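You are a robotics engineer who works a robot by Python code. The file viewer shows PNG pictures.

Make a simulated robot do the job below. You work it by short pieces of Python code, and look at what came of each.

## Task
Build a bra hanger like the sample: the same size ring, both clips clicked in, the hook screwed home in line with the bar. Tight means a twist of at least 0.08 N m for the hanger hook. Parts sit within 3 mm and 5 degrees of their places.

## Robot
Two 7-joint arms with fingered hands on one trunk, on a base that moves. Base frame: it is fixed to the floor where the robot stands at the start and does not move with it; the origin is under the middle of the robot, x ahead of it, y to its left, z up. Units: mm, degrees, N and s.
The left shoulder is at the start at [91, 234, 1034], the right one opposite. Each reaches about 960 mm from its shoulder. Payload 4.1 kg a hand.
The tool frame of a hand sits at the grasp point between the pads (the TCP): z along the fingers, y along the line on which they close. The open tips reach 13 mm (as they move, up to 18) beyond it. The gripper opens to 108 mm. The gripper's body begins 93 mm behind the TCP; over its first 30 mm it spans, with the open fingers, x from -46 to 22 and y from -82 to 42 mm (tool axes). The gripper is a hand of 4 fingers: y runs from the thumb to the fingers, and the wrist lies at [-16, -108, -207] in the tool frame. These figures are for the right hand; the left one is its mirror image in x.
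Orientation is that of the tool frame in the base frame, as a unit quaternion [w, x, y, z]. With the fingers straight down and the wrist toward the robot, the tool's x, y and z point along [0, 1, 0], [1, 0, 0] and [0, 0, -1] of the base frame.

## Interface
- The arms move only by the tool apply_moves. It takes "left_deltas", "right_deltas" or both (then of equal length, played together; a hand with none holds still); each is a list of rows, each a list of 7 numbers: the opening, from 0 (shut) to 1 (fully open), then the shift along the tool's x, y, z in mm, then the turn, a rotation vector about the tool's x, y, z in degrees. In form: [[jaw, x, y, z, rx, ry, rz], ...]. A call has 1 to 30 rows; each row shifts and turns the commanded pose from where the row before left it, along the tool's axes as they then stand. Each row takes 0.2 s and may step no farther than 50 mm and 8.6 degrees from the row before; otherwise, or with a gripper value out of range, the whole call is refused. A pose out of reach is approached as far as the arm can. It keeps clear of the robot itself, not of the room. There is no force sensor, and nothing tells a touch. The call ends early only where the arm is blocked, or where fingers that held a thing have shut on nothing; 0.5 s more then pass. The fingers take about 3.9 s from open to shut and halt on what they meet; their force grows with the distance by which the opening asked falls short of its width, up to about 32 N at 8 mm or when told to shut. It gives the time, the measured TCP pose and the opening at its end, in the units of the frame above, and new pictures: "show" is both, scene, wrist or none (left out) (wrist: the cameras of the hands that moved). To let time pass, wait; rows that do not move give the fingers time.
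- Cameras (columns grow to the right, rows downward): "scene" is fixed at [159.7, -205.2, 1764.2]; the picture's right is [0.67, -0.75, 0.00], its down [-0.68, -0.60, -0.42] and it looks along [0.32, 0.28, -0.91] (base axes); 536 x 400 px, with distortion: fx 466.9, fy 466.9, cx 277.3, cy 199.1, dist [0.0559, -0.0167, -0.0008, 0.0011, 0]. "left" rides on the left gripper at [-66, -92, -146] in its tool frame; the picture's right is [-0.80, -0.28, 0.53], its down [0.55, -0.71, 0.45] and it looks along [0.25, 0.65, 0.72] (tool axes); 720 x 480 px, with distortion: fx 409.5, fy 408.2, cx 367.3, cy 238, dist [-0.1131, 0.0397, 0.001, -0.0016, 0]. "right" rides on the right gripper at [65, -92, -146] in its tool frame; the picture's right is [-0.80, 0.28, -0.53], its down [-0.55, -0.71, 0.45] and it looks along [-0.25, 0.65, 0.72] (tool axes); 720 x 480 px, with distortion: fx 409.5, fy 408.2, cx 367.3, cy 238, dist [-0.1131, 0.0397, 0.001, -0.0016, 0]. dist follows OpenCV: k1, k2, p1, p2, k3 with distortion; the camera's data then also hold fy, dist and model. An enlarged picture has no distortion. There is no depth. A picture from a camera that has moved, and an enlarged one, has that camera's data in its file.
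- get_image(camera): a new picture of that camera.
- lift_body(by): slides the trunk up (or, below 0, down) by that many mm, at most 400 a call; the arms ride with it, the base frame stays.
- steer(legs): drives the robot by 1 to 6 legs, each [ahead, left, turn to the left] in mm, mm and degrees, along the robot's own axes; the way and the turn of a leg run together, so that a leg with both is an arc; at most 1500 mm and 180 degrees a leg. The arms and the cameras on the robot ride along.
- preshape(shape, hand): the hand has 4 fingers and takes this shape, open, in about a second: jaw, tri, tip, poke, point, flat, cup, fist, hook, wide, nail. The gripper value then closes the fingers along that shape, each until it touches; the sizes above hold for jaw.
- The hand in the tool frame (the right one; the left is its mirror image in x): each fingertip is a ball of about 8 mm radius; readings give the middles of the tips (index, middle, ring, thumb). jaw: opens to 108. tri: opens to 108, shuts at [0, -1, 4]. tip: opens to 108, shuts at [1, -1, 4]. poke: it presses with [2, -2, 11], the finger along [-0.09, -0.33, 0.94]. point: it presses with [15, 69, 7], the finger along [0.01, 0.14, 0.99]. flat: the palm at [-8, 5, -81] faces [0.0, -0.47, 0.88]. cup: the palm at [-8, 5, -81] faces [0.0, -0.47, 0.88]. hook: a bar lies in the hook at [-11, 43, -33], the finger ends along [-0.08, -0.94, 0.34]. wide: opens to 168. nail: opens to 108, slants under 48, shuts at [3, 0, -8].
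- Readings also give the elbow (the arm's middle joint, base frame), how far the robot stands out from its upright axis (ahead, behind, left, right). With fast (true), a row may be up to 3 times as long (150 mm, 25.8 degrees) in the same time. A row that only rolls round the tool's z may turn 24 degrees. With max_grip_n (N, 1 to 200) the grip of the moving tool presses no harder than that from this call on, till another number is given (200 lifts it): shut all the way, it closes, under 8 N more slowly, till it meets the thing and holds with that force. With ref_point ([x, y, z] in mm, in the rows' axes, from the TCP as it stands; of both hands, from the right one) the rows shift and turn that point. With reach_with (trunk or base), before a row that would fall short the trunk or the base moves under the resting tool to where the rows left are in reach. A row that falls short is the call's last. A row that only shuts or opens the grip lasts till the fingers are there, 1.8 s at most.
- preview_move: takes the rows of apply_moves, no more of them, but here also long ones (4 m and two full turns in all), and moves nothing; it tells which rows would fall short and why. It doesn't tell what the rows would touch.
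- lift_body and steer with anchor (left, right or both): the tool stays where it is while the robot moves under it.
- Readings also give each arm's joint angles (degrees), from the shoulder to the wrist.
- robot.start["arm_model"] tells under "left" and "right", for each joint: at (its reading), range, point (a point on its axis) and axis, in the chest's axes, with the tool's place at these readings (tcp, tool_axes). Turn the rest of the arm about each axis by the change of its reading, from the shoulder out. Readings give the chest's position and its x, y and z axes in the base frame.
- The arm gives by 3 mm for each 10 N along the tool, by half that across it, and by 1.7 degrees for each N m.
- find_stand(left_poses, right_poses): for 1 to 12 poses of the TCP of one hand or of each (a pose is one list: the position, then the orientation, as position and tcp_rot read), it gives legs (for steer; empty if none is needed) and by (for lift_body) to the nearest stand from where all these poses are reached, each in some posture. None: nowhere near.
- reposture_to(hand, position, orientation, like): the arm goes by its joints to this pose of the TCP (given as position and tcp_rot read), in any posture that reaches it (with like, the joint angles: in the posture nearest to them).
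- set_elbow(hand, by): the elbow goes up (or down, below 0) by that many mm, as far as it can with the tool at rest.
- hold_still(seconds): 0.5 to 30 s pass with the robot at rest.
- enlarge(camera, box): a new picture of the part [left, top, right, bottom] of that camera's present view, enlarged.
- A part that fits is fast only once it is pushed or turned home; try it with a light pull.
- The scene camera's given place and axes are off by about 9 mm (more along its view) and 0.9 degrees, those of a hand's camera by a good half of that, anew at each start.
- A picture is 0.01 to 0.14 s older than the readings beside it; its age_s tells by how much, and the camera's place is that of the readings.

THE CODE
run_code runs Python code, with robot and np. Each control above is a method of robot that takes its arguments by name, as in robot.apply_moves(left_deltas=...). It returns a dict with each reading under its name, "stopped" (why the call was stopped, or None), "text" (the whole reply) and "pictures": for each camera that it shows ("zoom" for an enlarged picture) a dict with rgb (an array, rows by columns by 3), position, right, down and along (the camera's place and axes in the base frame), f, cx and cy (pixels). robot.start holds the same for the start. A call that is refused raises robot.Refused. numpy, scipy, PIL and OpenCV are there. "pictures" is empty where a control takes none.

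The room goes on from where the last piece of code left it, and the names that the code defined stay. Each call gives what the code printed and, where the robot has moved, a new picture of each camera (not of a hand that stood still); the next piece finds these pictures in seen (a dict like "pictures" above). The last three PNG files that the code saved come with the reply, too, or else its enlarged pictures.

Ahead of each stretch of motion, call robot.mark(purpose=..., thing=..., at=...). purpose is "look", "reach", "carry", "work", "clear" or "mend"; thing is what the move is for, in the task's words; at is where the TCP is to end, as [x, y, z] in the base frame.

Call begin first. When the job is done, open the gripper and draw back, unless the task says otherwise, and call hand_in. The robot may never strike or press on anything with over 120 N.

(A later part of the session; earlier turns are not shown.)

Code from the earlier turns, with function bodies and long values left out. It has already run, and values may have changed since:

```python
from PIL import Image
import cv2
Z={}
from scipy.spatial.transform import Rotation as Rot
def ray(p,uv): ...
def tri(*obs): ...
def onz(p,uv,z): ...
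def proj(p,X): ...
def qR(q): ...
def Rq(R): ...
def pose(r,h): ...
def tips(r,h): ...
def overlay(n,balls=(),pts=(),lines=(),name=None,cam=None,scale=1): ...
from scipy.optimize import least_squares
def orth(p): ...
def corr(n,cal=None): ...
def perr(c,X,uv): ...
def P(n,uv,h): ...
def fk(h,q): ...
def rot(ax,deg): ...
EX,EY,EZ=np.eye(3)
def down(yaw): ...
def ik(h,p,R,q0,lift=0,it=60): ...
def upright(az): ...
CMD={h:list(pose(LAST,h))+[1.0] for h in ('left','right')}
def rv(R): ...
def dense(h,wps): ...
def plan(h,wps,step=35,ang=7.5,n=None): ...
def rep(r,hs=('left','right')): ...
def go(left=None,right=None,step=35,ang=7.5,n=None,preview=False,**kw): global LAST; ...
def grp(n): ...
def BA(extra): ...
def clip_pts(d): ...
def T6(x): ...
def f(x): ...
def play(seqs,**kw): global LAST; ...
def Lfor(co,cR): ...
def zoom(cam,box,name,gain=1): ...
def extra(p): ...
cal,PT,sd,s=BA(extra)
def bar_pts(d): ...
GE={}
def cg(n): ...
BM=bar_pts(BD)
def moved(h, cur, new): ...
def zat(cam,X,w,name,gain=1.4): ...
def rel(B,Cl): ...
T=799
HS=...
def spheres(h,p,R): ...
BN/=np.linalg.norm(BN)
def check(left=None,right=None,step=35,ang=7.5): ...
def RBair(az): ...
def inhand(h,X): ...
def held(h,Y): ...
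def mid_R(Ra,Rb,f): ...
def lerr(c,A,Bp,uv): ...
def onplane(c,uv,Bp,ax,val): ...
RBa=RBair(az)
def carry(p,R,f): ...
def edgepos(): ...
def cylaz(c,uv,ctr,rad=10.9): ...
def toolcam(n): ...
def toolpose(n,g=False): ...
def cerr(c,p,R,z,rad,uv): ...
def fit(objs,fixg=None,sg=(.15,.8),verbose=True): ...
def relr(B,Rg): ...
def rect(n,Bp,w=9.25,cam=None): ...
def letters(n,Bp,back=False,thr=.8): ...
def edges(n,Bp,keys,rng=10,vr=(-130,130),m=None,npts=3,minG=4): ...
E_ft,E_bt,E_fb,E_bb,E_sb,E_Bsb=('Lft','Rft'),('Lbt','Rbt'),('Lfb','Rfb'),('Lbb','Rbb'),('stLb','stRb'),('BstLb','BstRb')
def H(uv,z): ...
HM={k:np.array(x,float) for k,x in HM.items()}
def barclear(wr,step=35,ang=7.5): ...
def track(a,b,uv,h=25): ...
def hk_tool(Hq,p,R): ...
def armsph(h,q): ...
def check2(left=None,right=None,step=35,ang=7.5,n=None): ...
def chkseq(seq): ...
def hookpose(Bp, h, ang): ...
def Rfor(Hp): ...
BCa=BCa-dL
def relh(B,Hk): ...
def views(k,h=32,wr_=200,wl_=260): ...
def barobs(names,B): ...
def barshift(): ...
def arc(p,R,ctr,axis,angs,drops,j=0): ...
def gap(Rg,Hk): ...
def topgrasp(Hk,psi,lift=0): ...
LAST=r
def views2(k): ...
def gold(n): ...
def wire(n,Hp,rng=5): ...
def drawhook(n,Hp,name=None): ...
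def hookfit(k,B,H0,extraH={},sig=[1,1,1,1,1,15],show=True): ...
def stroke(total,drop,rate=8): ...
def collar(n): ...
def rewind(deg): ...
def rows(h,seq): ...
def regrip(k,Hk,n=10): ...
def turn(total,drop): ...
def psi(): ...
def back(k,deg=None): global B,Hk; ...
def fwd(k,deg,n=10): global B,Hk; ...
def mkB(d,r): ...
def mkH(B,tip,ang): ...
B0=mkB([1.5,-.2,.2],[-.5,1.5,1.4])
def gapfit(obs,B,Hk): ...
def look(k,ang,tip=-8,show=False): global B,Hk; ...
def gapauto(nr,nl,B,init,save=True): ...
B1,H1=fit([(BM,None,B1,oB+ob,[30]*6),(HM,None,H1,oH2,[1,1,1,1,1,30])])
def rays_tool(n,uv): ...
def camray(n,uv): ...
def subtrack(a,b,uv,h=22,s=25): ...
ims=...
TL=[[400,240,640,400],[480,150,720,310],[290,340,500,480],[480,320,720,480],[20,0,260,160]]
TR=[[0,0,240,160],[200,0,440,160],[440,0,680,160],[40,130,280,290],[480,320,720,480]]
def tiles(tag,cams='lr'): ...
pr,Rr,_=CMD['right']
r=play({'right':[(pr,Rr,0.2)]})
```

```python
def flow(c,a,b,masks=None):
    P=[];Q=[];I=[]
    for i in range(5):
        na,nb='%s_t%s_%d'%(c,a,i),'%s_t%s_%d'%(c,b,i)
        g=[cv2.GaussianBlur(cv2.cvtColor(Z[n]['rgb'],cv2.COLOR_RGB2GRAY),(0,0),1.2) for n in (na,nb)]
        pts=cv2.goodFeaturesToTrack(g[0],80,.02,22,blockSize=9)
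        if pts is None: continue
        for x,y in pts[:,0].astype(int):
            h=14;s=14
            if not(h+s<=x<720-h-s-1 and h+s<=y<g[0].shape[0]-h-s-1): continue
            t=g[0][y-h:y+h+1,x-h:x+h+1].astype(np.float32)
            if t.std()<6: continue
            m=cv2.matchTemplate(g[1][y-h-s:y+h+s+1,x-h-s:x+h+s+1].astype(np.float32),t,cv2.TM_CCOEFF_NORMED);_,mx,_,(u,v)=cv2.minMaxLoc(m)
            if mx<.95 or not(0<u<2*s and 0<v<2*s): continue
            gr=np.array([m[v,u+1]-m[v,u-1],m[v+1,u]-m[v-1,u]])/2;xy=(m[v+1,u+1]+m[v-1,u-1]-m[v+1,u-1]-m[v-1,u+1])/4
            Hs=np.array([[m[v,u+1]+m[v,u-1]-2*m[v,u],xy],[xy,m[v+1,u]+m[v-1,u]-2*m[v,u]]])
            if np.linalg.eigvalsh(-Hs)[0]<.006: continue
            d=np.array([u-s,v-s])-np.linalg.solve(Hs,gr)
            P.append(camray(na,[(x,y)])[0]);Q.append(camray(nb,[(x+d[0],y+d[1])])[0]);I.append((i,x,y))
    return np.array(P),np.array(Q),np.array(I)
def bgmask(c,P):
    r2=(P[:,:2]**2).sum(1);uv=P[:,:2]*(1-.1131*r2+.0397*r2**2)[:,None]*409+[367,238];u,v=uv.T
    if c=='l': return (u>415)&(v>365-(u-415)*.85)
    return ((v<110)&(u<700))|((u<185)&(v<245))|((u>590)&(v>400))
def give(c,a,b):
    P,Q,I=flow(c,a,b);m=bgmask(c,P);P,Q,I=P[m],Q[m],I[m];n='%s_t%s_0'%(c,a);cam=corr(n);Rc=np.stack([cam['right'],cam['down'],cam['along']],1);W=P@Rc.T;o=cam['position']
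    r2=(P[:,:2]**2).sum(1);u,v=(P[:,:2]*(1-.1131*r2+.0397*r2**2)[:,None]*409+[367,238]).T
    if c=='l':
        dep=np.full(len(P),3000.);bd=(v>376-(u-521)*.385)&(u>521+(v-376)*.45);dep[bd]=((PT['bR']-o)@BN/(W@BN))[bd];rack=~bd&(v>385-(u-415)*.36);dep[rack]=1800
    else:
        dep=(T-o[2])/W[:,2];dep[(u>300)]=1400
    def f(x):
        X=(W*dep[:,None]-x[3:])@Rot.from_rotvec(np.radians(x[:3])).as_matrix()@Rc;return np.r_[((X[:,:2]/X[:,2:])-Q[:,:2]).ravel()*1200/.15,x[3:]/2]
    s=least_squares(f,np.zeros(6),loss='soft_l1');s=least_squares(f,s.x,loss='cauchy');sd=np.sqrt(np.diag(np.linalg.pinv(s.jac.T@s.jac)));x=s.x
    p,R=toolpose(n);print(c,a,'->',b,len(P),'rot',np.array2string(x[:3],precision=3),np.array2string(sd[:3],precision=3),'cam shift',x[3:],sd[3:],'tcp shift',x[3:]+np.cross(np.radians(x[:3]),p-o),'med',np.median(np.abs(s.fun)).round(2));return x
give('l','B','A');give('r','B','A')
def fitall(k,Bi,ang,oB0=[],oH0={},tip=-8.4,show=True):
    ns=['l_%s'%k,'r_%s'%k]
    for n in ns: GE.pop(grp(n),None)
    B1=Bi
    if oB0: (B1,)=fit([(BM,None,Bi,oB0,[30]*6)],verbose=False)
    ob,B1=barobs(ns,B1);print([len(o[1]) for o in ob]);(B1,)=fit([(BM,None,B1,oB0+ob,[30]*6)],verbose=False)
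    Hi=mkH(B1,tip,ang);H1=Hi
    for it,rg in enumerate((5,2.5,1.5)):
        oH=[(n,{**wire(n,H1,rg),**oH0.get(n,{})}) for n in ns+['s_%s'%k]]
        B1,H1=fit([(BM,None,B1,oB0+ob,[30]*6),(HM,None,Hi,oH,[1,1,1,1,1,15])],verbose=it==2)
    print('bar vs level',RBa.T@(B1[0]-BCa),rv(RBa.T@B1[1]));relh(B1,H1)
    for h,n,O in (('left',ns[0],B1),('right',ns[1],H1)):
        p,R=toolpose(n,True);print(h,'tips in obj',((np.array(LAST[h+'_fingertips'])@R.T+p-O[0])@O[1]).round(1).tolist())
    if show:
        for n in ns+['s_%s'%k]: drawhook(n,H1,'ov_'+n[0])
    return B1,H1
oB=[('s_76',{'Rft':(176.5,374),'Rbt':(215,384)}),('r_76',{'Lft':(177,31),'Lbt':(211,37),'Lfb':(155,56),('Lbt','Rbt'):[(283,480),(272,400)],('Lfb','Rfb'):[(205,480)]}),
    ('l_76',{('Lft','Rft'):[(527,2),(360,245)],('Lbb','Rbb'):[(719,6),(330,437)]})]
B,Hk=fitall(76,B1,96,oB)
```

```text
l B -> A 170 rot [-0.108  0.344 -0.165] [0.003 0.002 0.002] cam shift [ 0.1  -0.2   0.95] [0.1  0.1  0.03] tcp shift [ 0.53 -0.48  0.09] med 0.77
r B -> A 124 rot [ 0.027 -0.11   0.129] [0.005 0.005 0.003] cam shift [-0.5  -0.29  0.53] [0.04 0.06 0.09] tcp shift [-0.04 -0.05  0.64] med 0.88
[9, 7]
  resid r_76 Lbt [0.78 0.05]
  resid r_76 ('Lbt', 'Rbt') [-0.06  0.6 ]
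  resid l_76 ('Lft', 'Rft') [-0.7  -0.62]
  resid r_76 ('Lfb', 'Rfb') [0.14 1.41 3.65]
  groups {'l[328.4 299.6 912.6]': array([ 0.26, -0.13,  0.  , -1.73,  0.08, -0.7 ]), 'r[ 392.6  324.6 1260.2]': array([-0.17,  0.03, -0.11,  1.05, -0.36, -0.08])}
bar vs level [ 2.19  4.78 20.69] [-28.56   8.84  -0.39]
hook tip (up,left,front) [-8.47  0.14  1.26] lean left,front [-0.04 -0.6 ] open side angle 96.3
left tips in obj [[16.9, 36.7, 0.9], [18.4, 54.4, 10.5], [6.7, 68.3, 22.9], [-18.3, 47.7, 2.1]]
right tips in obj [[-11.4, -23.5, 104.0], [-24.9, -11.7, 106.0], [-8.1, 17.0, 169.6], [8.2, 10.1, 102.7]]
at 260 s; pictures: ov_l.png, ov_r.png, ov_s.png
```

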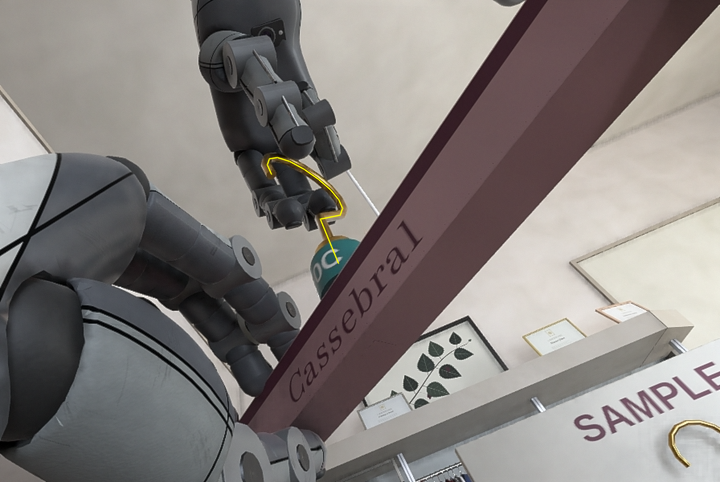

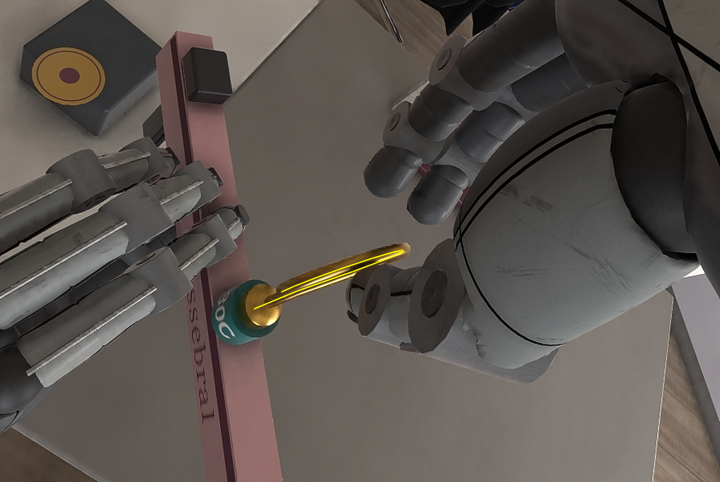

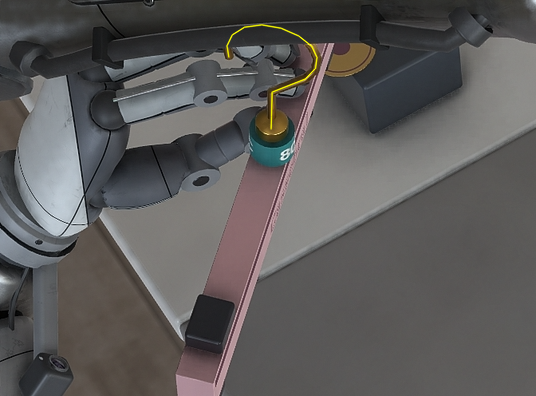

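```python
BN0=(BCa.copy(),RBa.copy());print(BN0)
def lface(Bp,v0,lam,u0=None):
    l=np.radians(lam);Rl=np.stack([[-np.sin(l),np.cos(l),0],[0,0,-1],[-np.cos(l),-np.sin(l),0]],1)
    t=np.array([[-9,14,4],[28,14,0]])@Rl.T
    return Bp[0]+Bp[1]@[-t[:,0].mean()-.5 if u0 is None else u0,v0,0],Bp[1]@Rl
def ikp(h,p0,R0,p1,R1,q,n=10):
    for f in np.linspace(0,1,n+1)[1:]:
        q,e,mg,el=ik(h,p0+f*(p1-p0),Rot.from_rotvec(f*Rot.from_matrix(R1@R0.T).as_rotvec()).as_matrix()@R0,q,330,it=14)
    return q,e,mg,el
def rtop(Bp,ps,lift=0,tip=-8.4):
    R=(Bp[1]@RBa.T)@down(ps);return Bp[0]+Bp[1]@[12.9+tip+101.2+lift,0,0]-R@[0,-.5,3.6],R
qs={};q=LAST['right_joint angles']
for ps in range(-25,181,10):
    p,R=rtop(BN0,ps);q,e,mg,el=ik('right',p,R,q,330,it=25);c,rd=spheres('right',p,R);c2,r2=armsph('right',q);qs[ps]=(np.vstack([c,c2]),np.r_[rd,r2],mg)
print([round(v[2]) for v in qs.values()])
for lam in (15,20,25,30):
    for v0 in (45,55):
        p,R=lface(BN0,v0,lam);q,e,mg,el=ikp('left',*CMD['left'][:2],p,R,LAST['left_joint angles']);c,rd=spheres('left',p,R);c2,r2=armsph('left',q);c=np.vstack([c,c2]);rd=np.r_[rd,r2]
        Ds=[np.linalg.norm(c[:,None]-v[0][None],axis=2)-rd[:,None]-v[1][None] for v in qs.values()];d=[D.min() for D in Ds];i=int(np.argmin(d))
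        print(lam,v0,q.round(),round(mg),np.round(d).astype(int),np.unravel_index(Ds[i].argmin(),Ds[i].shape))
```

```text
(array([ 466.48,  239.63, 1001.83]), array([[ 0.  ,  0.52, -0.86],
       [ 0.  ,  0.86,  0.52],
       [ 1.  ,  0.  ,  0.  ]]))
[21, 23, 26, 28, 31, 32, 31, 31, 32, 33, 34, 36, 39, 39, 37, 34, 31, 28, 25, 22, 19]
15 45 [ 50.  88. -85. 131.  48. -21.  49.] 13 [ 6 11 21 24 19 15 12 10 10  9  8  6  3  1 -2 -2  1  5 12 16 18] (np.int64(10), np.int64(5))
15 55 [ 54.  88. -89. 130.  50. -19.  48.] 14 [ 8 15 26 32 28 23 20 19 18 18 17 14 11  9  7  8 10 15 19 19 22] (np.int64(10), np.int64(5))
20 45 [  66.   88. -104.  128.   52.  -11.   51.] 16 [15 23 33 32 27 23 20 18 18 19 17 15 12 10  8  9 11 16 21 22 25] (np.int64(10), np.int64(5))
20 55 [  73.   88. -113.  127.   51.   -7.   52.] 17 [21 30 41 40 35 31 28 26 26 27 26 23 21 19 17 18 21 25 25 27 30] (np.int64(10), np.int64(5))
25 45 [  79.   86. -125.  122.   28.    4.   77.] 22 [32 39 43 39 35 31 28 26 26 27 26 23 22 20 18 19 22 27 27 30 33] (np.int64(10), np.int64(5))
25 55 [  79.   86. -126.  119.   20.    7.   84.] 21 [39 46 53 48 43 39 36 34 34 35 33 31 30 28 27 28 31 31 33 36 39] (np.int64(10), np.int64(5))
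30 45 [  72.   86. -118.  114.    6.   13.  100.] 29 [42 48 51 47 43 39 36 34 34 35 34 31 31 30 28 29 32 33 35 39 42] (np.int64(10), np.int64(5))
30 55 [  70.   86. -116.  112.    2.   16.  104.] 31 [45 51 60 56 51 47 44 42 42 43 41 39 38 38 37 39 39 39 42 45 49] (np.int64(10), np.int64(5))
at 260 s; pictures: none, as the robot has not moved
```

```python
for yw in (0,13,26):
  for lam,v0 in ((23,50),(26,50)):
    Bq=(BCa,rot(EZ,yw)@RBa)
    p,R=lface(Bq,v0,lam);q,e,mg,el=ikp('left',*CMD['left'][:2],p,R,LAST['left_joint angles']);c,rd=spheres('left',p,R);c2,r2=armsph('left',q);c=np.vstack([c,c2]);rd=np.r_[rd,r2]
    Ds=[np.linalg.norm(c[:,None]-v[0][None],axis=2)-rd[:,None]-v[1][None] for v in qs.values()];d=[D.min() for D in Ds];i=int(np.argmin(d))
    print(yw,lam,v0,q.round(),round(mg),el.round(),np.round(d).astype(int),np.unravel_index(Ds[i].argmin(),Ds[i].shape))
print(HS)
p,R=toolpose('r_76',True);pg,Rg=topgrasp(Hk,33,-0.6);print(R.T@(pg-p),rv(R.T@Rg),p-CMD['right'][0],rv(R@CMD['right'][1].T))
```

```text
0 23 50 [  80.   86. -124.  124.   38.    0.   67.] 20 [ 251.  579. 1420.] [31 38 45 41 36 32 29 27 27 28 26 24 22 20 19 20 22 26 27 29 33] (np.int64(10), np.int64(5))
0 26 50 [  78.   86. -125.  119.   19.    8.   86.] 22 [ 253.  580. 1414.] [37 44 50 45 41 37 34 32 31 32 31 29 28 26 25 26 29 30 31 35 38] (np.int64(10), np.int64(5))
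13 23 50 [ 29.  88. -64. 132.  45. -22.  62.] 12 [ 170.  612. 1331.] [23 29 36 43 42 37 33 30 27 27 27 27 24 23 21 19 19 21 26 26 28] (np.int64(10), np.int64(5))
13 26 50 [ 33.  90. -70. 130.  47. -17.  62.] 14 [ 175.  611. 1343.] [29 35 42 50 47 42 38 34 32 31 32 32 29 28 27 25 25 28 30 31 33] (np.int64(10), np.int64(5))
26 23 50 [  4.  79. -36. 136.  35. -39.  71.] 8 [ 115.  610. 1255.] [17 21 27 34 41 44 39 34 30 28 27 27 28 25 23 22 19 19 21 24 26] (np.int64(13), np.int64(9))
26 26 50 [  4.  81. -37. 135.  36. -34.  72.] 9 [ 114.  612. 1265.] [22 27 33 40 47 48 43 39 35 33 31 32 33 30 28 28 25 25 27 30 30] (np.int64(13), np.int64(9))
[[   0.   22.    2.   10.]
 [   0.  -22.    2.   10.]
 [   0.   35.  -20.   13.]
 [   0.   42.  -48.   14.]
 [ -20.   40.  -40.   16.]
 [ -30.   35.  -30.   14.]
 [  -2.  -35.  -22.   13.]
 [  -4.  -45.  -55.   16.]
 [ -12.   10.  -95.   36.]
 [ -10.  -45. -100.   36.]
 [ -14.  -35. -125.   42.]
 [ -16.  -70. -160.   42.]
 [ -16. -108. -207.   52.]
 [  66.  -96. -152.   24.]
 [  35. -100. -165.   16.]]
[ 0.78 -6.39  2.58] [  1.3    9.96 -44.03] [-1.32 -0.23  5.62] [ 0.17  0.12 -0.18]
at 260 s; pictures: none, as the robot has not moved
```

```python
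def scan(C,yw,lam=23,v0=50):
    Bq=(np.array(C,float),rot(EZ,yw)@RBa)
    p,R=lface(Bq,v0,lam);ql,e,mgl,el=ikp('left',*CMD['left'][:2],p,R,LAST['left_joint angles'],6);c,rd=spheres('left',p,R);c2,r2=armsph('left',ql);c=np.vstack([c,c2]);rd=np.r_[rd,r2]
    q=LAST['right_joint angles'];M=[];D=[]
    for ps in range(-35,196,23):
        p,R=rtop((Bq[0],RBa),ps);q,e,mg,el=ik('right',p,R,q,330,it=18);a,ra=spheres('right',p,R);a2,ra2=armsph('right',q);a=np.vstack([a,a2]);ra=np.r_[ra,ra2]
        M.append(round(mg) if e<.01 else -99);D.append(round((np.linalg.norm(c[:,None]-a[None],axis=2)-rd[:,None]-ra[None]).min()))
    print(C,yw,ql.round().astype(int),round(mgl),M,D)
for C in ((466,240,1002),(490,200,1002),(500,160,1002),(490,200,950),(500,160,950),(470,180,920)):
    scan(C,20)
```

```text
(466, 240, 1002) 20 [ 12  83 -44 134  40 -32  66] 10 [18, 24, 30, 31, 32, 35, 41, 36, 28, 20, 9] [15, 27, 42, 36, 28, 27, 24, 20, 21, 26, 33]
(490, 200, 1002) 20 [ 16  74 -44 133  40 -42  65] 11 [19, 29, 30, 28, 29, 33, 41, 41, 33, 21, 9] [15, 27, 42, 36, 28, 27, 24, 20, 21, 26, 33]
(500, 160, 1002) 20 [ 18  66 -43 134  38 -51  65] 10 [18, 28, 25, 24, 25, 29, 37, 46, 36, 21, 11] [15, 27, 42, 36, 28, 27, 24, 20, 21, 26, 33]
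(490, 200, 950) 20 [ 13  69 -46 128  35 -39  63] 16 [18, 27, 33, 31, 32, 35, 43, 39, 31, 23, 12] [15, 27, 42, 36, 28, 27, 24, 20, 21, 26, 33]
(500, 160, 950) 20 [ 15  61 -45 128  33 -47  63] 16 [17, 27, 28, 26, 28, 32, 39, 44, 37, 23, 13] [15, 27, 42, 36, 28, 27, 24, 20, 21, 26, 33]
(470, 180, 920) 20 [  9  63 -45 128  29 -42  62] 16 [13, 25, 29, 27, 28, 32, 18, 8, 14, 24, 18] [15, 27, 42, 36, 28, 27, 24, 20, 21, 26, 33]
at 260 s; pictures: none, as the robot has not moved
```

```python
pr,Rr,_=CMD['right'];pn=pr+(pg-p);Rn=(Rg@R.T)@Rr
robot.mark(purpose='mend',thing='hook',at=[float(x) for x in pn])
go(right=[(pn,Rn,0.2)])
def views3(k,B,wl=490,wr=400):
    zat('right',B[0]+B[1]@[60,0,0],wr,'r_%s'%k,1.4);zat('left',B[0]+B[1]@[45,0,0],wl,'l_%s'%k,1.5);zat('scene',B[0]+B[1]@[60,0,0],120,'s_%s'%k,1.2)
views3(77,B);B,Hk=fitall(77,B,96)
```

```text
t 261.9 stopped None
right [ 463.4  242.2 1110.8] err [-0.61 -0.67  5.03] [ 0.07 -0.2  -0.42] w 21.2 tips [[8.7, 18.0, 3.7], [-10.3, 17.5, 4.1], [-26.8, -7.9, -59.8], [-0.8, -19.4, 2.8]] q [95.5, 16.5, -93.3, 114.2, 45.3, -60.4, 101.1] el [474.7, -186.0, 1396.6]
[9, 5]
  resid l_77 ('Lft', 'Rft') [-0.75 -0.83 -0.87]
  resid r_77 ('Lfb', 'Rfb') [2.01 2.15 2.22]
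  groups {'l[328.4 299.5 912.7]': array([ 0.07, -0.1 , -0.02, -0.81,  0.46, -0.55]), 'r[ 364.7  222.6 1266.8]': array([-0.1 , -0.02, -0.02,  0.65,  0.23, -0.63])}
bar vs level [ 1.45  4.35 20.17] [-28.72   6.03   0.19]
hook tip (up,left,front) [-8.45  0.17  0.18] lean left,front [ 0.18 -3.01] open side angle 96.1
left tips in obj [[16.8, 37.1, -0.3], [18.8, 54.7, 9.2], [7.6, 68.5, 22.3], [-18.3, 47.9, 2.7]]
right tips in obj [[8.1, -17.7, 101.6], [-10.9, -17.2, 101.2], [-27.5, 8.7, 164.9], [-1.5, 19.7, 102.2]]
at 262 s; pictures: scene, right, ov_l.png, ov_r.png, ov_s.png
```

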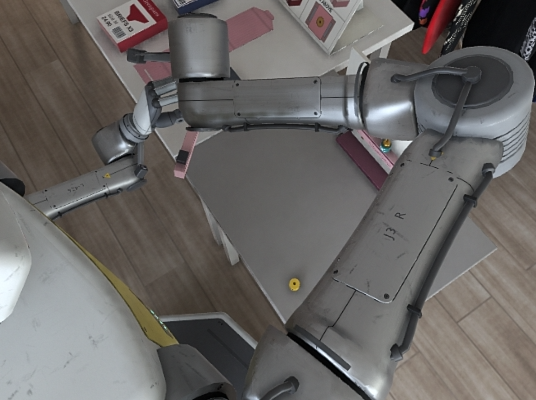

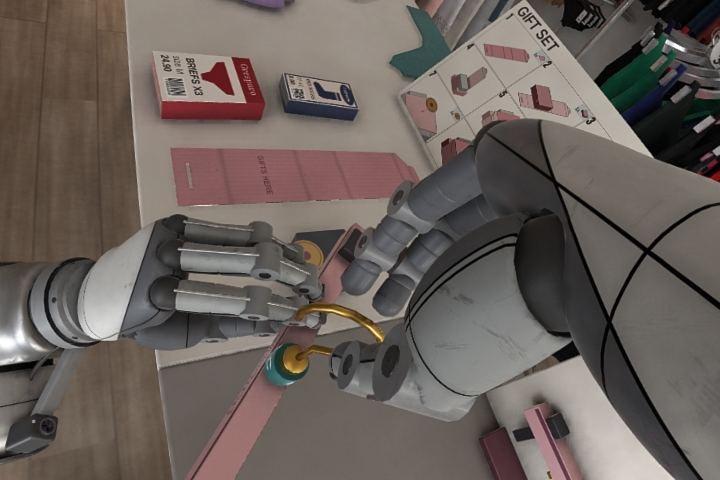

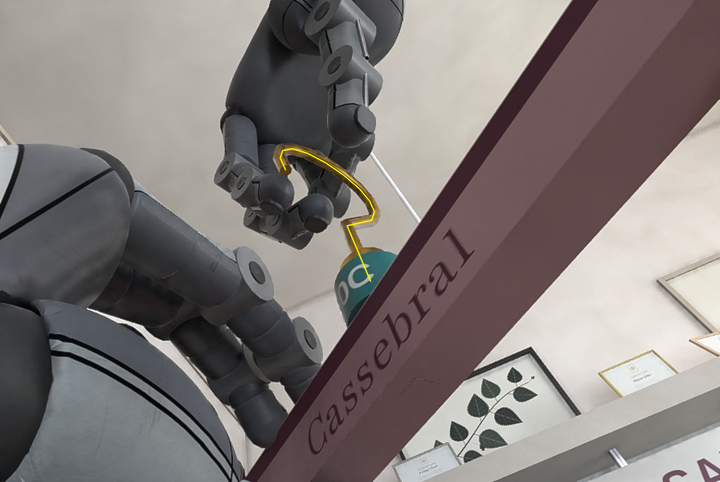

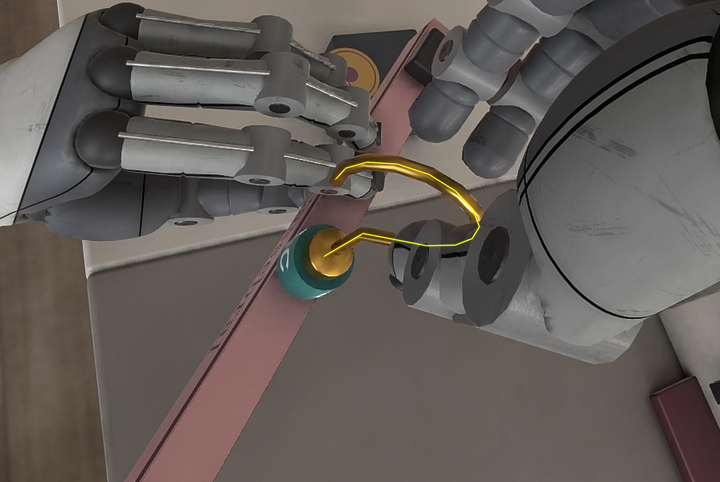

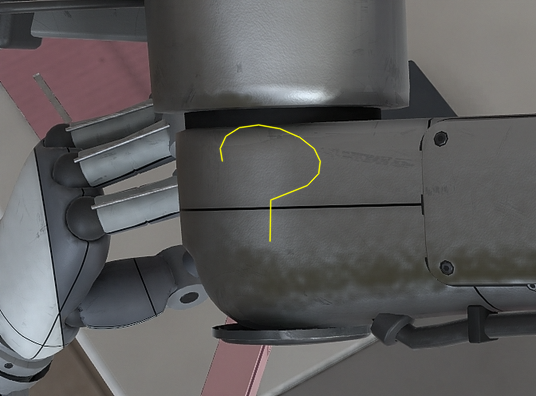

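```python
def AMD(d):
    a=np.radians(d[0]);x=np.array([0,np.cos(a),np.sin(a)]);z=np.array([1.,0,0]);Rh=np.stack([x,np.cross(z,x),z],1)
    return {**BM,**{k:Rh@v+[12.9+d[1],0,0] for k,v in HM.items()}}
def hookof(A):
    a=np.radians(A[2][0]);x=np.array([0,np.cos(a),np.sin(a)]);z=np.array([1.,0,0]);return (A[0]+A[1]@[12.9+A[2][1],0,0],A[1]@np.stack([x,np.cross(z,x),z],1))
def visedges(n,Bp):
    o=Bp[1].T@(cg(n)['position']-Bp[0]);fr=o[2]>9.25;bk=o[2]<-9.25;up=o[0]>12.9;dn=o[0]<-12.9
    E_=[]
    if fr!=up: E_.append(E_ft)
    if fr!=dn: E_.append(E_fb)
    if bk!=up: E_.append(E_bt)
    if bk!=dn: E_.append(E_bb)
    return E_,o
def asm(k,Bi,ang,tip=-8.4,man=[],cams='lrs',show=True,rgs=(5,2.5,1.5),quiet=False):
    ns=['%s_%s'%(c,k) for c in cams]
    for n in ns: GE.pop(grp(n),None)
    A=(Bi[0],Bi[1],np.array([ang,tip],float))
    if man: (A,)=fit([(AMD,A[2],A,man,[30]*6)],verbose=False)
    for it,rg in enumerate(rgs):
        ob=[]
        for n in ns:
            d=dict(wire(n,hookof(A),rg))
            if n[0]!='s':
                ks,o=visedges(n,A)
                if abs(o[2])>25: d.update(letters(n,A,o[2]<0))
                if it>0: d.update(edges(n,A,ks,vr=(-95,25)))
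            ob.append((n,d))
        (A,)=fit([(AMD,A[2],A,man+ob,[5,5,5,5,5,5])],verbose=it==len(rgs)-1 and not quiet)
    H=hookof(A);print([len(o[1]) for o in ob],'bar vs nominal',BN0[1].T@(A[0]-BN0[0]),rv(BN0[1].T@A[1]),'ANGLE, tip',A[2])
    for h,O in (('left',A),('right',H)):
        n='%s_%s'%(h[0],k)
        if n in ns: p,R=toolpose(n,True);print(' ',h,'tips in obj',((np.array(LAST[h+'_fingertips'])@R.T+p-O[0])@O[1]).round(1).tolist())
    if 'r' in cams:
        p,R=toolpose('r_%s'%k,True);o=R.T@H[1][:,0];print('  loop top in tool',R.T@(H[0]+H[1]@[0,0,101.2]-p),'axis',R.T@H[1][:,2],'lag',round(float(np.degrees(np.arctan(o[1]/o[0]))),1),'psi',round(psi(),1))
    if show:
        for n in ns: drawhook(n,H,'ov_'+n[0])
    return A,H
pr,Rr,_=CMD['right'];pn=pr+Rr@[1.2,0,0.4]
r=play({'right':[(pn,Rr,0)]},max_grip_n=25)
r=robot.hold_still(seconds=0.5);LAST=r;print(r['right_fingertips'])
views3(78,B);B,Hk=asm(78,(B[0],B[1]@rot(EY,3)),96,cams='lr')
```

```text
t 262.6 stopped None
right [ 464.4  244.6 1109.4] err [1.13 0.73 3.83] [ 0.07 -0.2  -0.52] w 7.1 tips [[9.5, 12.3, 4.2], [-9.7, 11.2, 4.4], [-26.8, -7.9, -59.8], [0.1, -11.9, 3.0]] q [95.4, 16.2, -93.3, 113.9, 45.2, -60.5, 101.2] el [473.5, -188.6, 1394.8]
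[[10.1, 6.5, 4.7], [-9.4, 5.8, 3.8], [-27.6, -7.9, -60.7], [0.4, -7.7, 2.5]]
  resid r_78 ('Lfb', 'Rfb') [2.76 2.89 2.96]
  resid r_78 ('Lbt', 'Rbt') [-0.57 -0.48 -0.25]
  groups {'l[328.4 299.4 912.9]': array([-0.  , -0.03, -0.03, -0.51,  1.13, -1.21]), 'r[ 364.8  224.2 1264.6]': array([-0.06,  0.02, -0.06,  1.27,  0.03, -1.32])}
[14, 10] bar vs nominal [ 0.81  4.12 19.78] [-28.56   8.59  -0.  ] ANGLE, tip [95.93 -7.6 ]
  left tips in obj [[18.6, 37.1, 0.1], [18.5, 54.5, 10.1], [6.8, 68.5, 22.5], [-18.0, 46.9, 2.6]]
  right tips in obj [[10.2, -6.7, 98.8], [-9.3, -6.0, 99.5], [-28.2, 8.6, 163.7], [0.5, 7.5, 100.8]]
  loop top in tool [-0.06 -0.15  2.15] axis [ 0.01  0.01 -1.  ] lag 0.0 psi 36.6
at 263 s; pictures: scene, right, left, s_78.png, ov_l.png, ov_r.png
```

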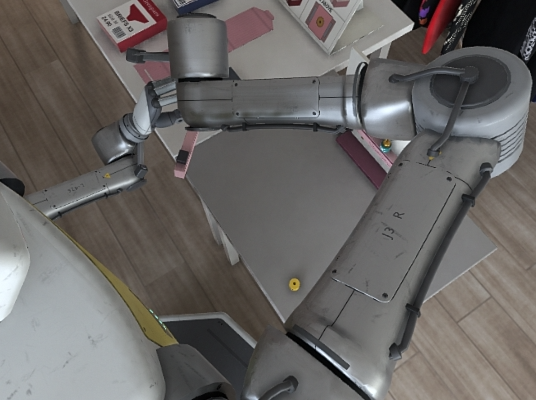

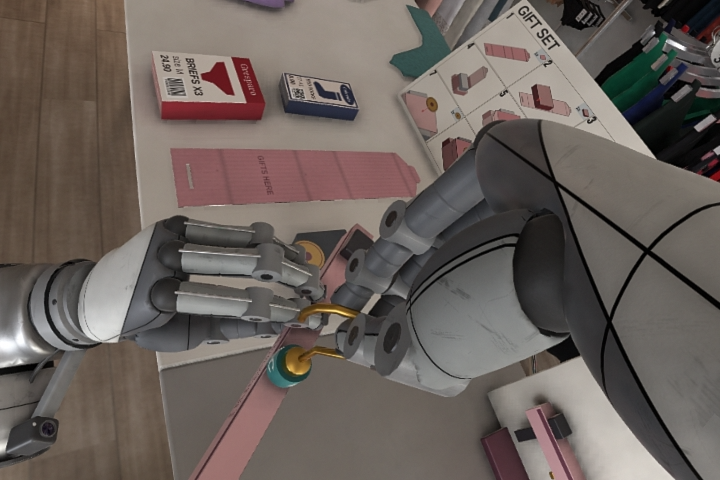

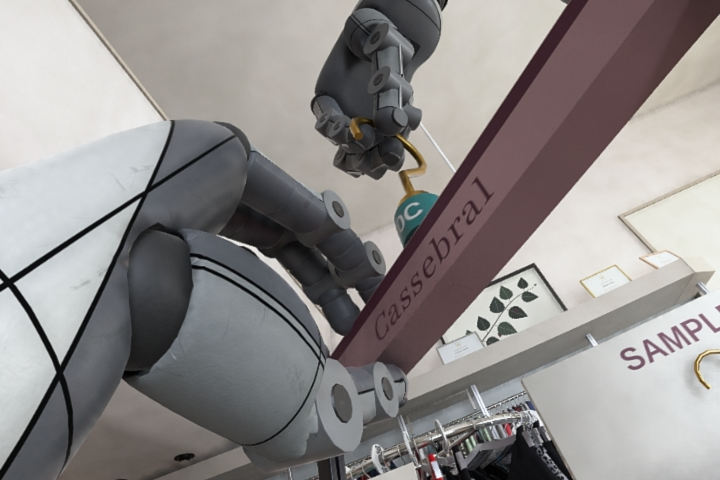

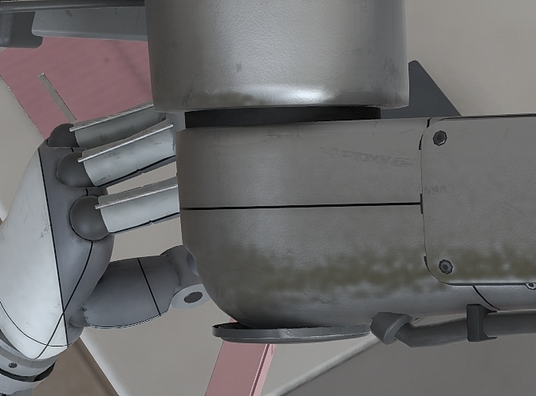

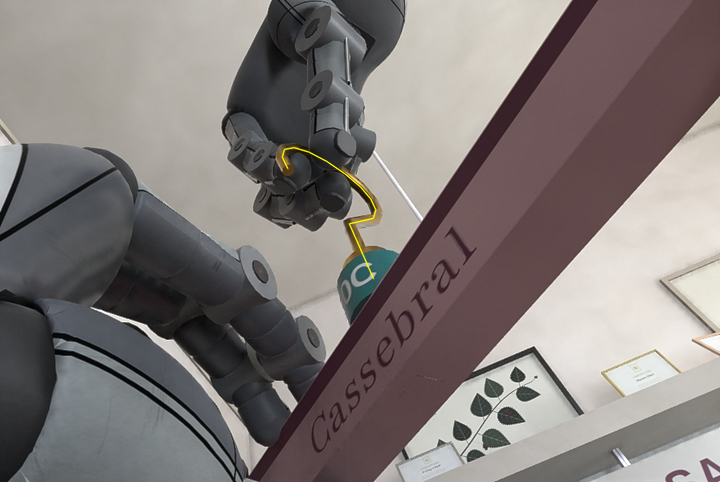

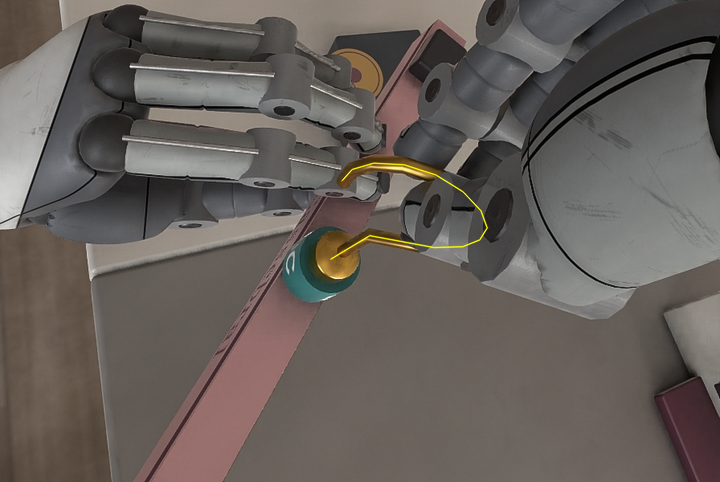

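```python
BW=(np.array([492.,188,958]),rot(EZ,20)@RBa)
pL,RL=lface(BW,50,23)
robot.mark(purpose='mend',thing='bar',at=[float(x) for x in pL])
pl,Rl,_=CMD['left']
r=play({'left':[(pl,Rl,0.55)]})
views3(79,B);B,Hk=asm(79,B,96,cams='lr')
```

```text
t 265.3 stopped None
left [ 488.2  282.4 1004.5] err [ 0.79  0.05 -0.49] [-0.38 -0.03 -0.02] w 58.5 tips [[-8.6, 38.0, 3.3], [10.1, 37.4, 3.7], [27.3, 37.6, 0.2], [4.3, -37.6, 2.1]] q [-15.1, 24.7, -15.0, 93.4, 2.0, 57.3, 22.6] el [-5.8, 388.6, 1003.7]
  resid l_79 ('Lft', 'Rft') [-2.67  0.02  1.68]
  resid l_79 ('Lbb', 'Rbb') [ 1.62  0.03 -1.77]
  resid r_79 ('Lbt', 'Rbt') [-1.38 -0.04  1.59]
  groups {'l[328.3 299.5 912.9]': array([-0.01,  0.04, -0.  ,  0.46,  0.24,  0.28]), 'r[ 364.5  224.1 1265. ]': array([ 0.05, -0.11,  0.04, -0.58, -0.39, -0.04])}
[3, 3] bar vs nominal [ 7.03  8.24 32.06] [-28.67  21.55  -9.88] ANGLE, tip [60.4   7.68]
  left tips in obj [[33.1, 44.2, -0.5], [27.8, 60.5, 7.0], [22.5, 73.5, 17.4], [-39.9, 49.0, -23.8]]
  right tips in obj [[32.5, -6.3, 71.9], [10.1, -5.7, 85.2], [14.8, -13.6, 156.6], [26.5, -6.2, 79.3]]
  loop top in tool [-17.97 -17.69 -14.56] axis [-0.23 -0.12 -0.97] lag 35.7 psi 36.6
at 267 s; pictures: scene, left, s_79.png, ov_l.png, ov_r.png
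```

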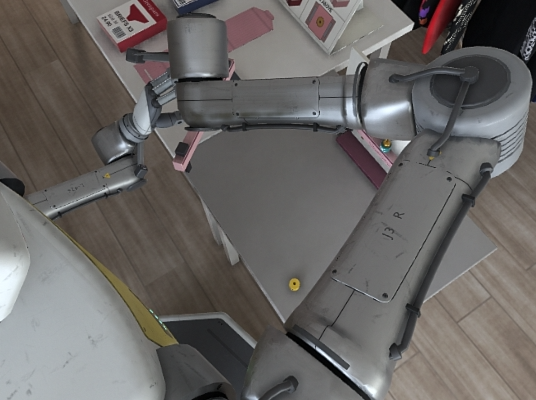

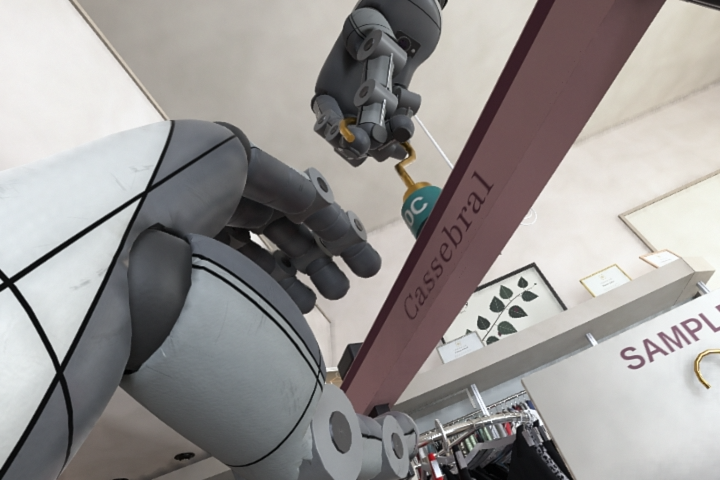

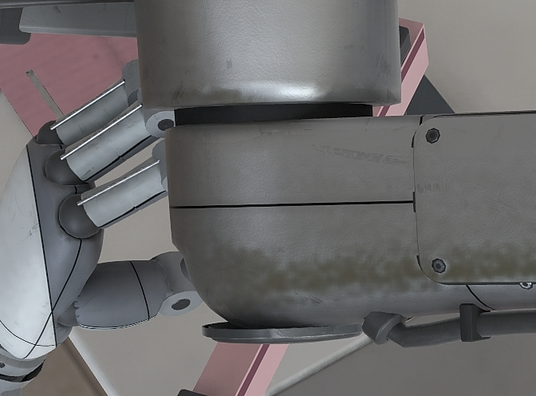

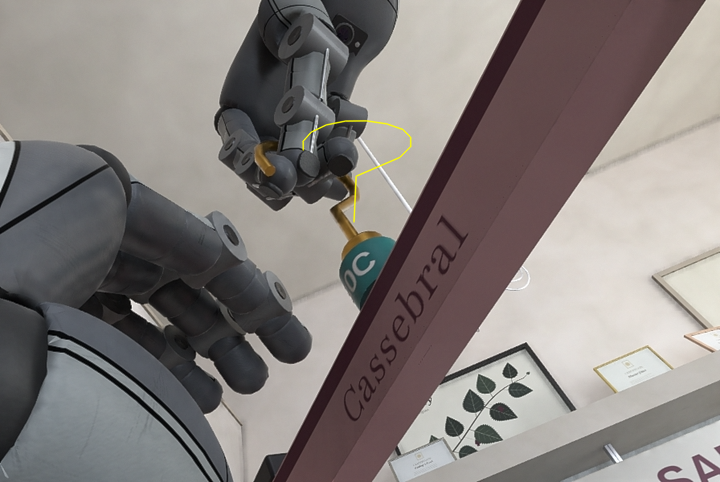

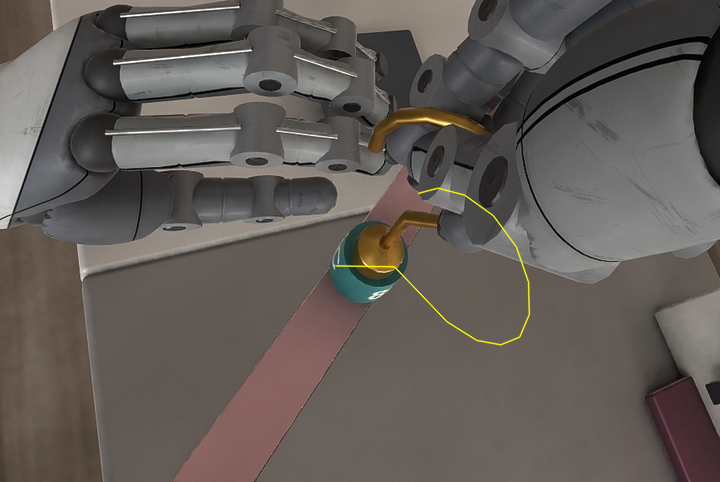

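```python
print(LAST['text'])
zoom('right',[220,200,520,400],'r_80b',1.6)
zoom('left',[300,80,480,200],'l_80b',1.7)
zoom('scene',[130,50,290,180],'s_80',1.2)
Z['r_80']=robot.enlarge(camera='right',box=[100,160,580,480])['pictures']['zoom'];Z['l_80']=robot.enlarge(camera='left',box=[150,0,720,440])['pictures']['zoom']
```

```text
time_s: 265.3
left_position: [488.2, 282.4, 1004.5]
left_tcp_rot: [0.617, 0.614, 0.351, 0.346]
left_width: 58.5
left_shape: jaw
left_fingertips: [[-8.6, 38.0, 3.3], [10.1, 37.4, 3.7], [27.3, 37.6, 0.2], [4.3, -37.6, 2.1]]
left_joint angles: [-15.1, 24.7, -15.0, 93.4, 2.0, 57.3, 22.6]
left_elbow: [-5.8, 388.6, 1003.7]
right_position: [464.0, 244.4, 1109.6]
right_tcp_rot: [-0.072, 0.452, 0.889, 0.033]
right_width: 0.0
right_shape: tri
right_fingertips: [[10.7, 9.3, 5.6], [-9.6, -5.4, -1.5], [-26.9, -4.9, -71.4], [4.3, 4.9, 0.0]]
right_joint angles: [95.4, 16.3, -93.3, 114.0, 45.2, -60.5, 101.2]
right_elbow: [475.1, -184.2, 1393.5]
left joints allow a turn about the tool's z of: [360.0, -80.0]
trunk travel left (down, up): [-857.0, 83.0]
robot x, y, heading: [1.2, -3.6, -0.2]
stands out: [547.0, 289.0, 464.0, 305.0]
chest position: [3.8, 1.9, 1348.6]
chest axes: [[1.0, 0.0, -0.0029], [0.0, 1.0, -0.0017], [0.0029, 0.0017, 1.0]]
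at 267 s; pictures: r_80b.png, l_80b.png, s_80.png
```

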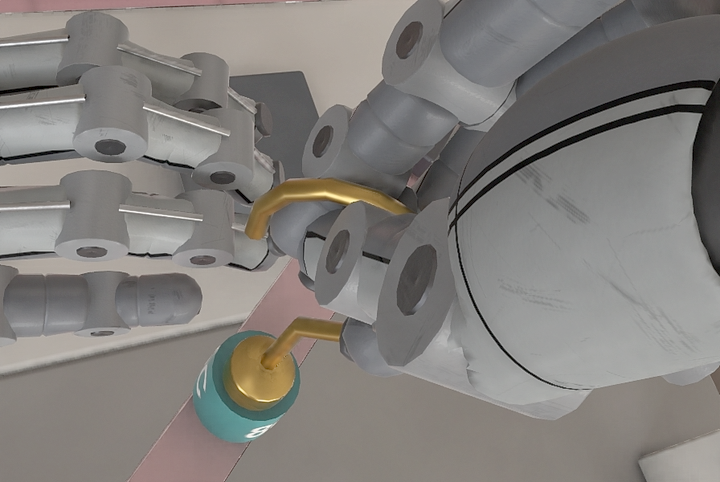

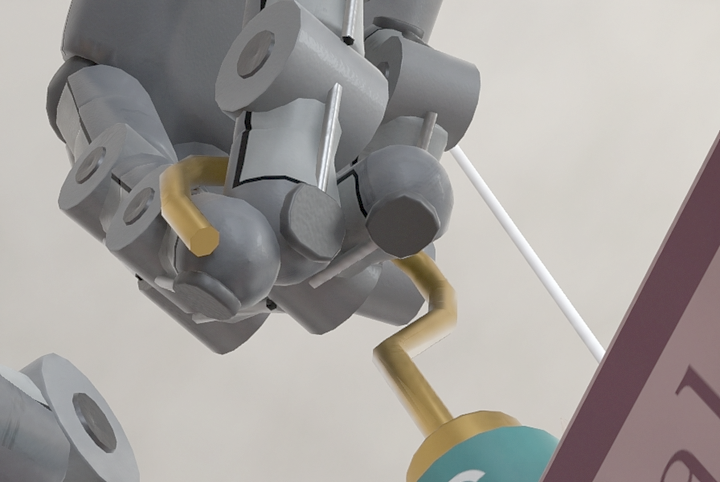

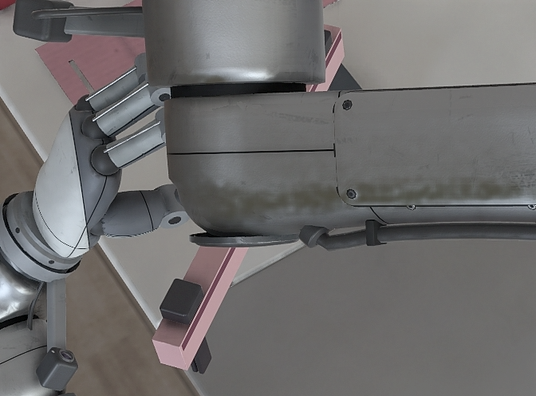

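```python
for n in ('r_80','l_80'): Image.fromarray((255*(Z[n]['rgb']/255.)**(1/1.5)).astype(np.uint8)).save(n+'.png')
```

```text
at 267 s; pictures: r_80.png, l_80.png
```

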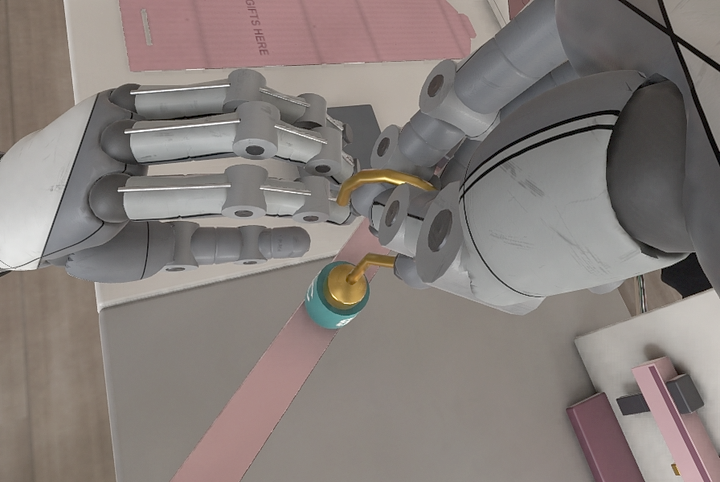

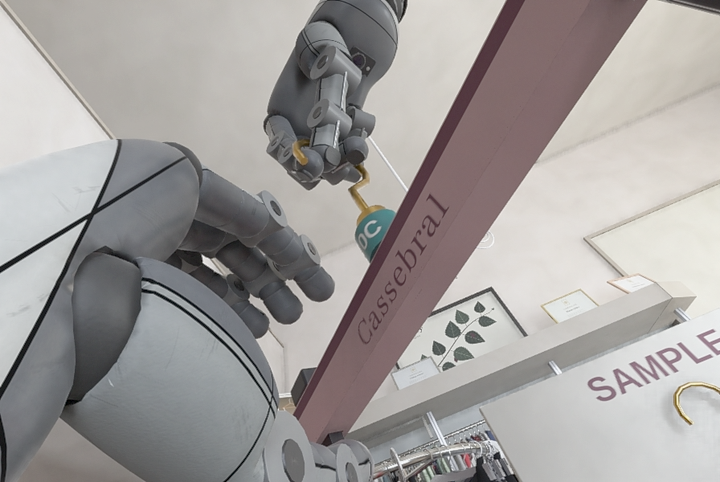

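```python
man=[('s_80',{'Rft':(152,339),'Rbt':(182,348),'Rfb':(159,363),'Rbb':(187,370),'Lbt':(339,28),'Lbb':(344,57)}),
 ('r_80b',{'end':(256,232),'cone':(268,362),'elb':(298,326)}),('l_80b',{'end':(204,241),'elb':(390,352),'k1':(440,322)}),
 ('r_80',{('Lft','Rft'):[(172,481),(305,302)],('Lbt','Rbt'):[(226,481),(338,331)]}),('l_80',{('Lft','Rft'):[(505,0),(330,333)],('Lbb','Rbb'):[(645,0),(350,432)]})]
B,Hk=asm(80,mkB([12,0,0],[-33,0,0]),96,man=man,cams='lr',rgs=(2,1.5))
print(rv(B[1]@RBa.T),B[1][:,0])
```

```text
resid s_80 Rbt [-1.06 -0.52]
  resid s_80 Rfb [ 0.67 -0.23]
  resid s_80 Rbb [0.67 0.29]
  resid s_80 Lbt [0.77 0.73]
  resid r_80b end [-0.77 -0.54]
  resid r_80 ('Lft', 'Rft') [0.33 0.84]
  resid r_80 ('Lbt', 'Rbt') [-3.93  0.03]
  resid l_80 ('Lft', 'Rft') [-0.21  1.37]
  resid l_80 ('Lbb', 'Rbb') [ 0.4  -0.74]
  resid r_80 ('Lbt', 'Rbt') [-0.61 -0.56 -0.34]
  groups {'l[328.3 299.5 912.9]': array([ 0.12, -0.08, -0.02, -2.02,  0.3 , -1.25]), 'r[ 364.5  224.1 1265. ]': array([ 0.23, -0.09, -0.1 ,  0.33, -0.5 , -2.64])}
[13, 8] bar vs nominal [17.47 -0.1   4.02] [-35.45  -0.69   4.25] ANGLE, tip [95.65 -8.19]
  left tips in obj [[25.7, 31.8, 20.8], [26.4, 47.2, 31.4], [27.6, 59.1, 44.2], [-48.9, 46.2, 31.3]]
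  right tips in obj [[12.5, -1.2, 84.4], [-10.5, 10.9, 86.8], [-40.1, 11.0, 152.4], [4.7, 2.5, 88.4]]
  loop top in tool [  1.64   7.67 -13.29] axis [ 0.18  0.07 -0.98] lag 7.4 psi 36.6
[ -4.     1.61 -35.45] [0.05 0.06 1.  ]
at 267 s; pictures: ov_l.png, ov_r.png
```

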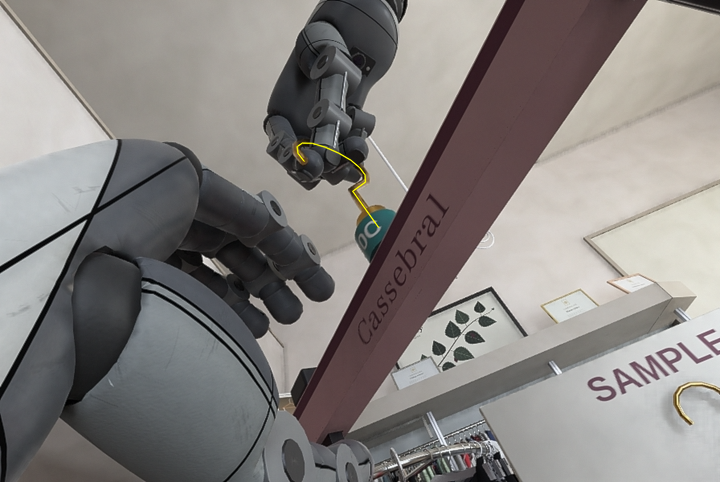

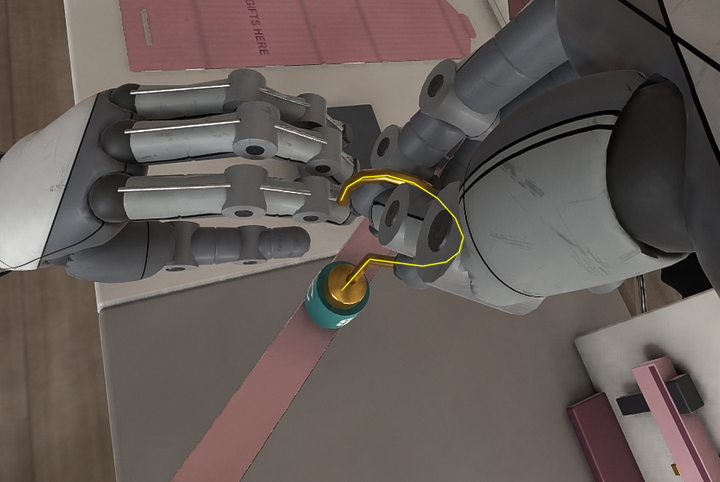

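```python
def slerp(R0,R1,f): return Rot.from_rotvec(f*Rot.from_matrix(R1@R0.T).as_rotvec()).as_matrix()@R0
def prof(n,r=3.):
    w=np.minimum(1,np.minimum(np.arange(1,n+1),np.arange(n,0,-1))/r);return np.cumsum(w)/w.sum()
pl,Rl,_=CMD['left'];a0=B[1].T@(pl-B[0]);Q0=B[1].T@Rl
pg,Rg=lface(BW,50,23);a2=BW[1].T@(pg-30*Rg[:,2]-BW[0]);Q2=BW[1].T@Rg;a1=np.array([32,52,42.]);print(a0,a2)
sl=[];sr=[];cl=[]
for f in prof(19,4):
    Bf=(B[0]+f*(BW[0]-B[0]),slerp(B[1],BW[1],f));a=(1-f)**2*a0+2*f*(1-f)*a1+f*f*a2;Q=slerp(Q0,Q2,f)
    sl.append((Bf[0]+Bf[1]@a,Bf[1]@Q,0.55 if f<.6 else 0.45));sr.append((*moved('right',B,Bf),0))
    t=a+np.array([[-9,36,4],[10,36,4],[28,36,0],[4,-36,2]])@Q.T;cl.append((np.linalg.norm(np.maximum(0,np.abs(t[:,[0,2]])-[12.9,9.25]),axis=1)-8).min())
print(np.round(cl));chkseq({'left':sl,'right':sr})
print(robot.preview_move(left_deltas=rows('left',sl),right_deltas=rows('right',sr))['text']);print(np.linalg.norm(np.array(rows('left',sl))[:,4:],axis=1).max())
```

```text
[-10.8   39.38  28.15] [32.67 61.72 -0.  ]
[ 8.  9. 12. 14. 17. 19. 21. 22. 22. 22. 21. 19. 18. 16. 15. 16. 18. 19. 20.]
hands / hand-bar / arm-bar / joint margin / board / table
[[ 49  46  42  37  33  30  26  23  18  15  13  14  17  18  17  18  19  20  21]
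 [ 59  56  53  49  45  42  38  35  33  30  28  25  21  15  10   4  -1  -4  -6]
 [179 178 176 173 170 167 164 161 158 155 153 149 146 143 141 136 132 130 129]
 [ 31  31  31  31  31  31  32  32  33  33  34  35  36  37  38  40  41  42  43]
 [271 270 268 265 262 260 258 255 253 252 250 246 240 233 227 221 216 213 211]
 [312 310 307 304 300 296 293 289 285 281 277 273 269 265 261 257 254 252 251]]
[ 78.  23. -80. 101.  90. -43.  -1.]
every row is in reach
left fingertips at the last pose, as now bent (base frame): [[539.0, 231.0, 991.0], [542.0, 249.0, 983.0], [546.0, 265.0, 980.0], [467.0, 259.0, 987.0]]
right fingertips at the last pose, as now bent (base frame): [[481.0, 193.0, 1045.0], [502.0, 178.0, 1047.0], [531.0, 175.0, 1113.0], [488.0, 188.0, 1050.0]]
5.846408911497146
at 267 s; pictures: scene
```

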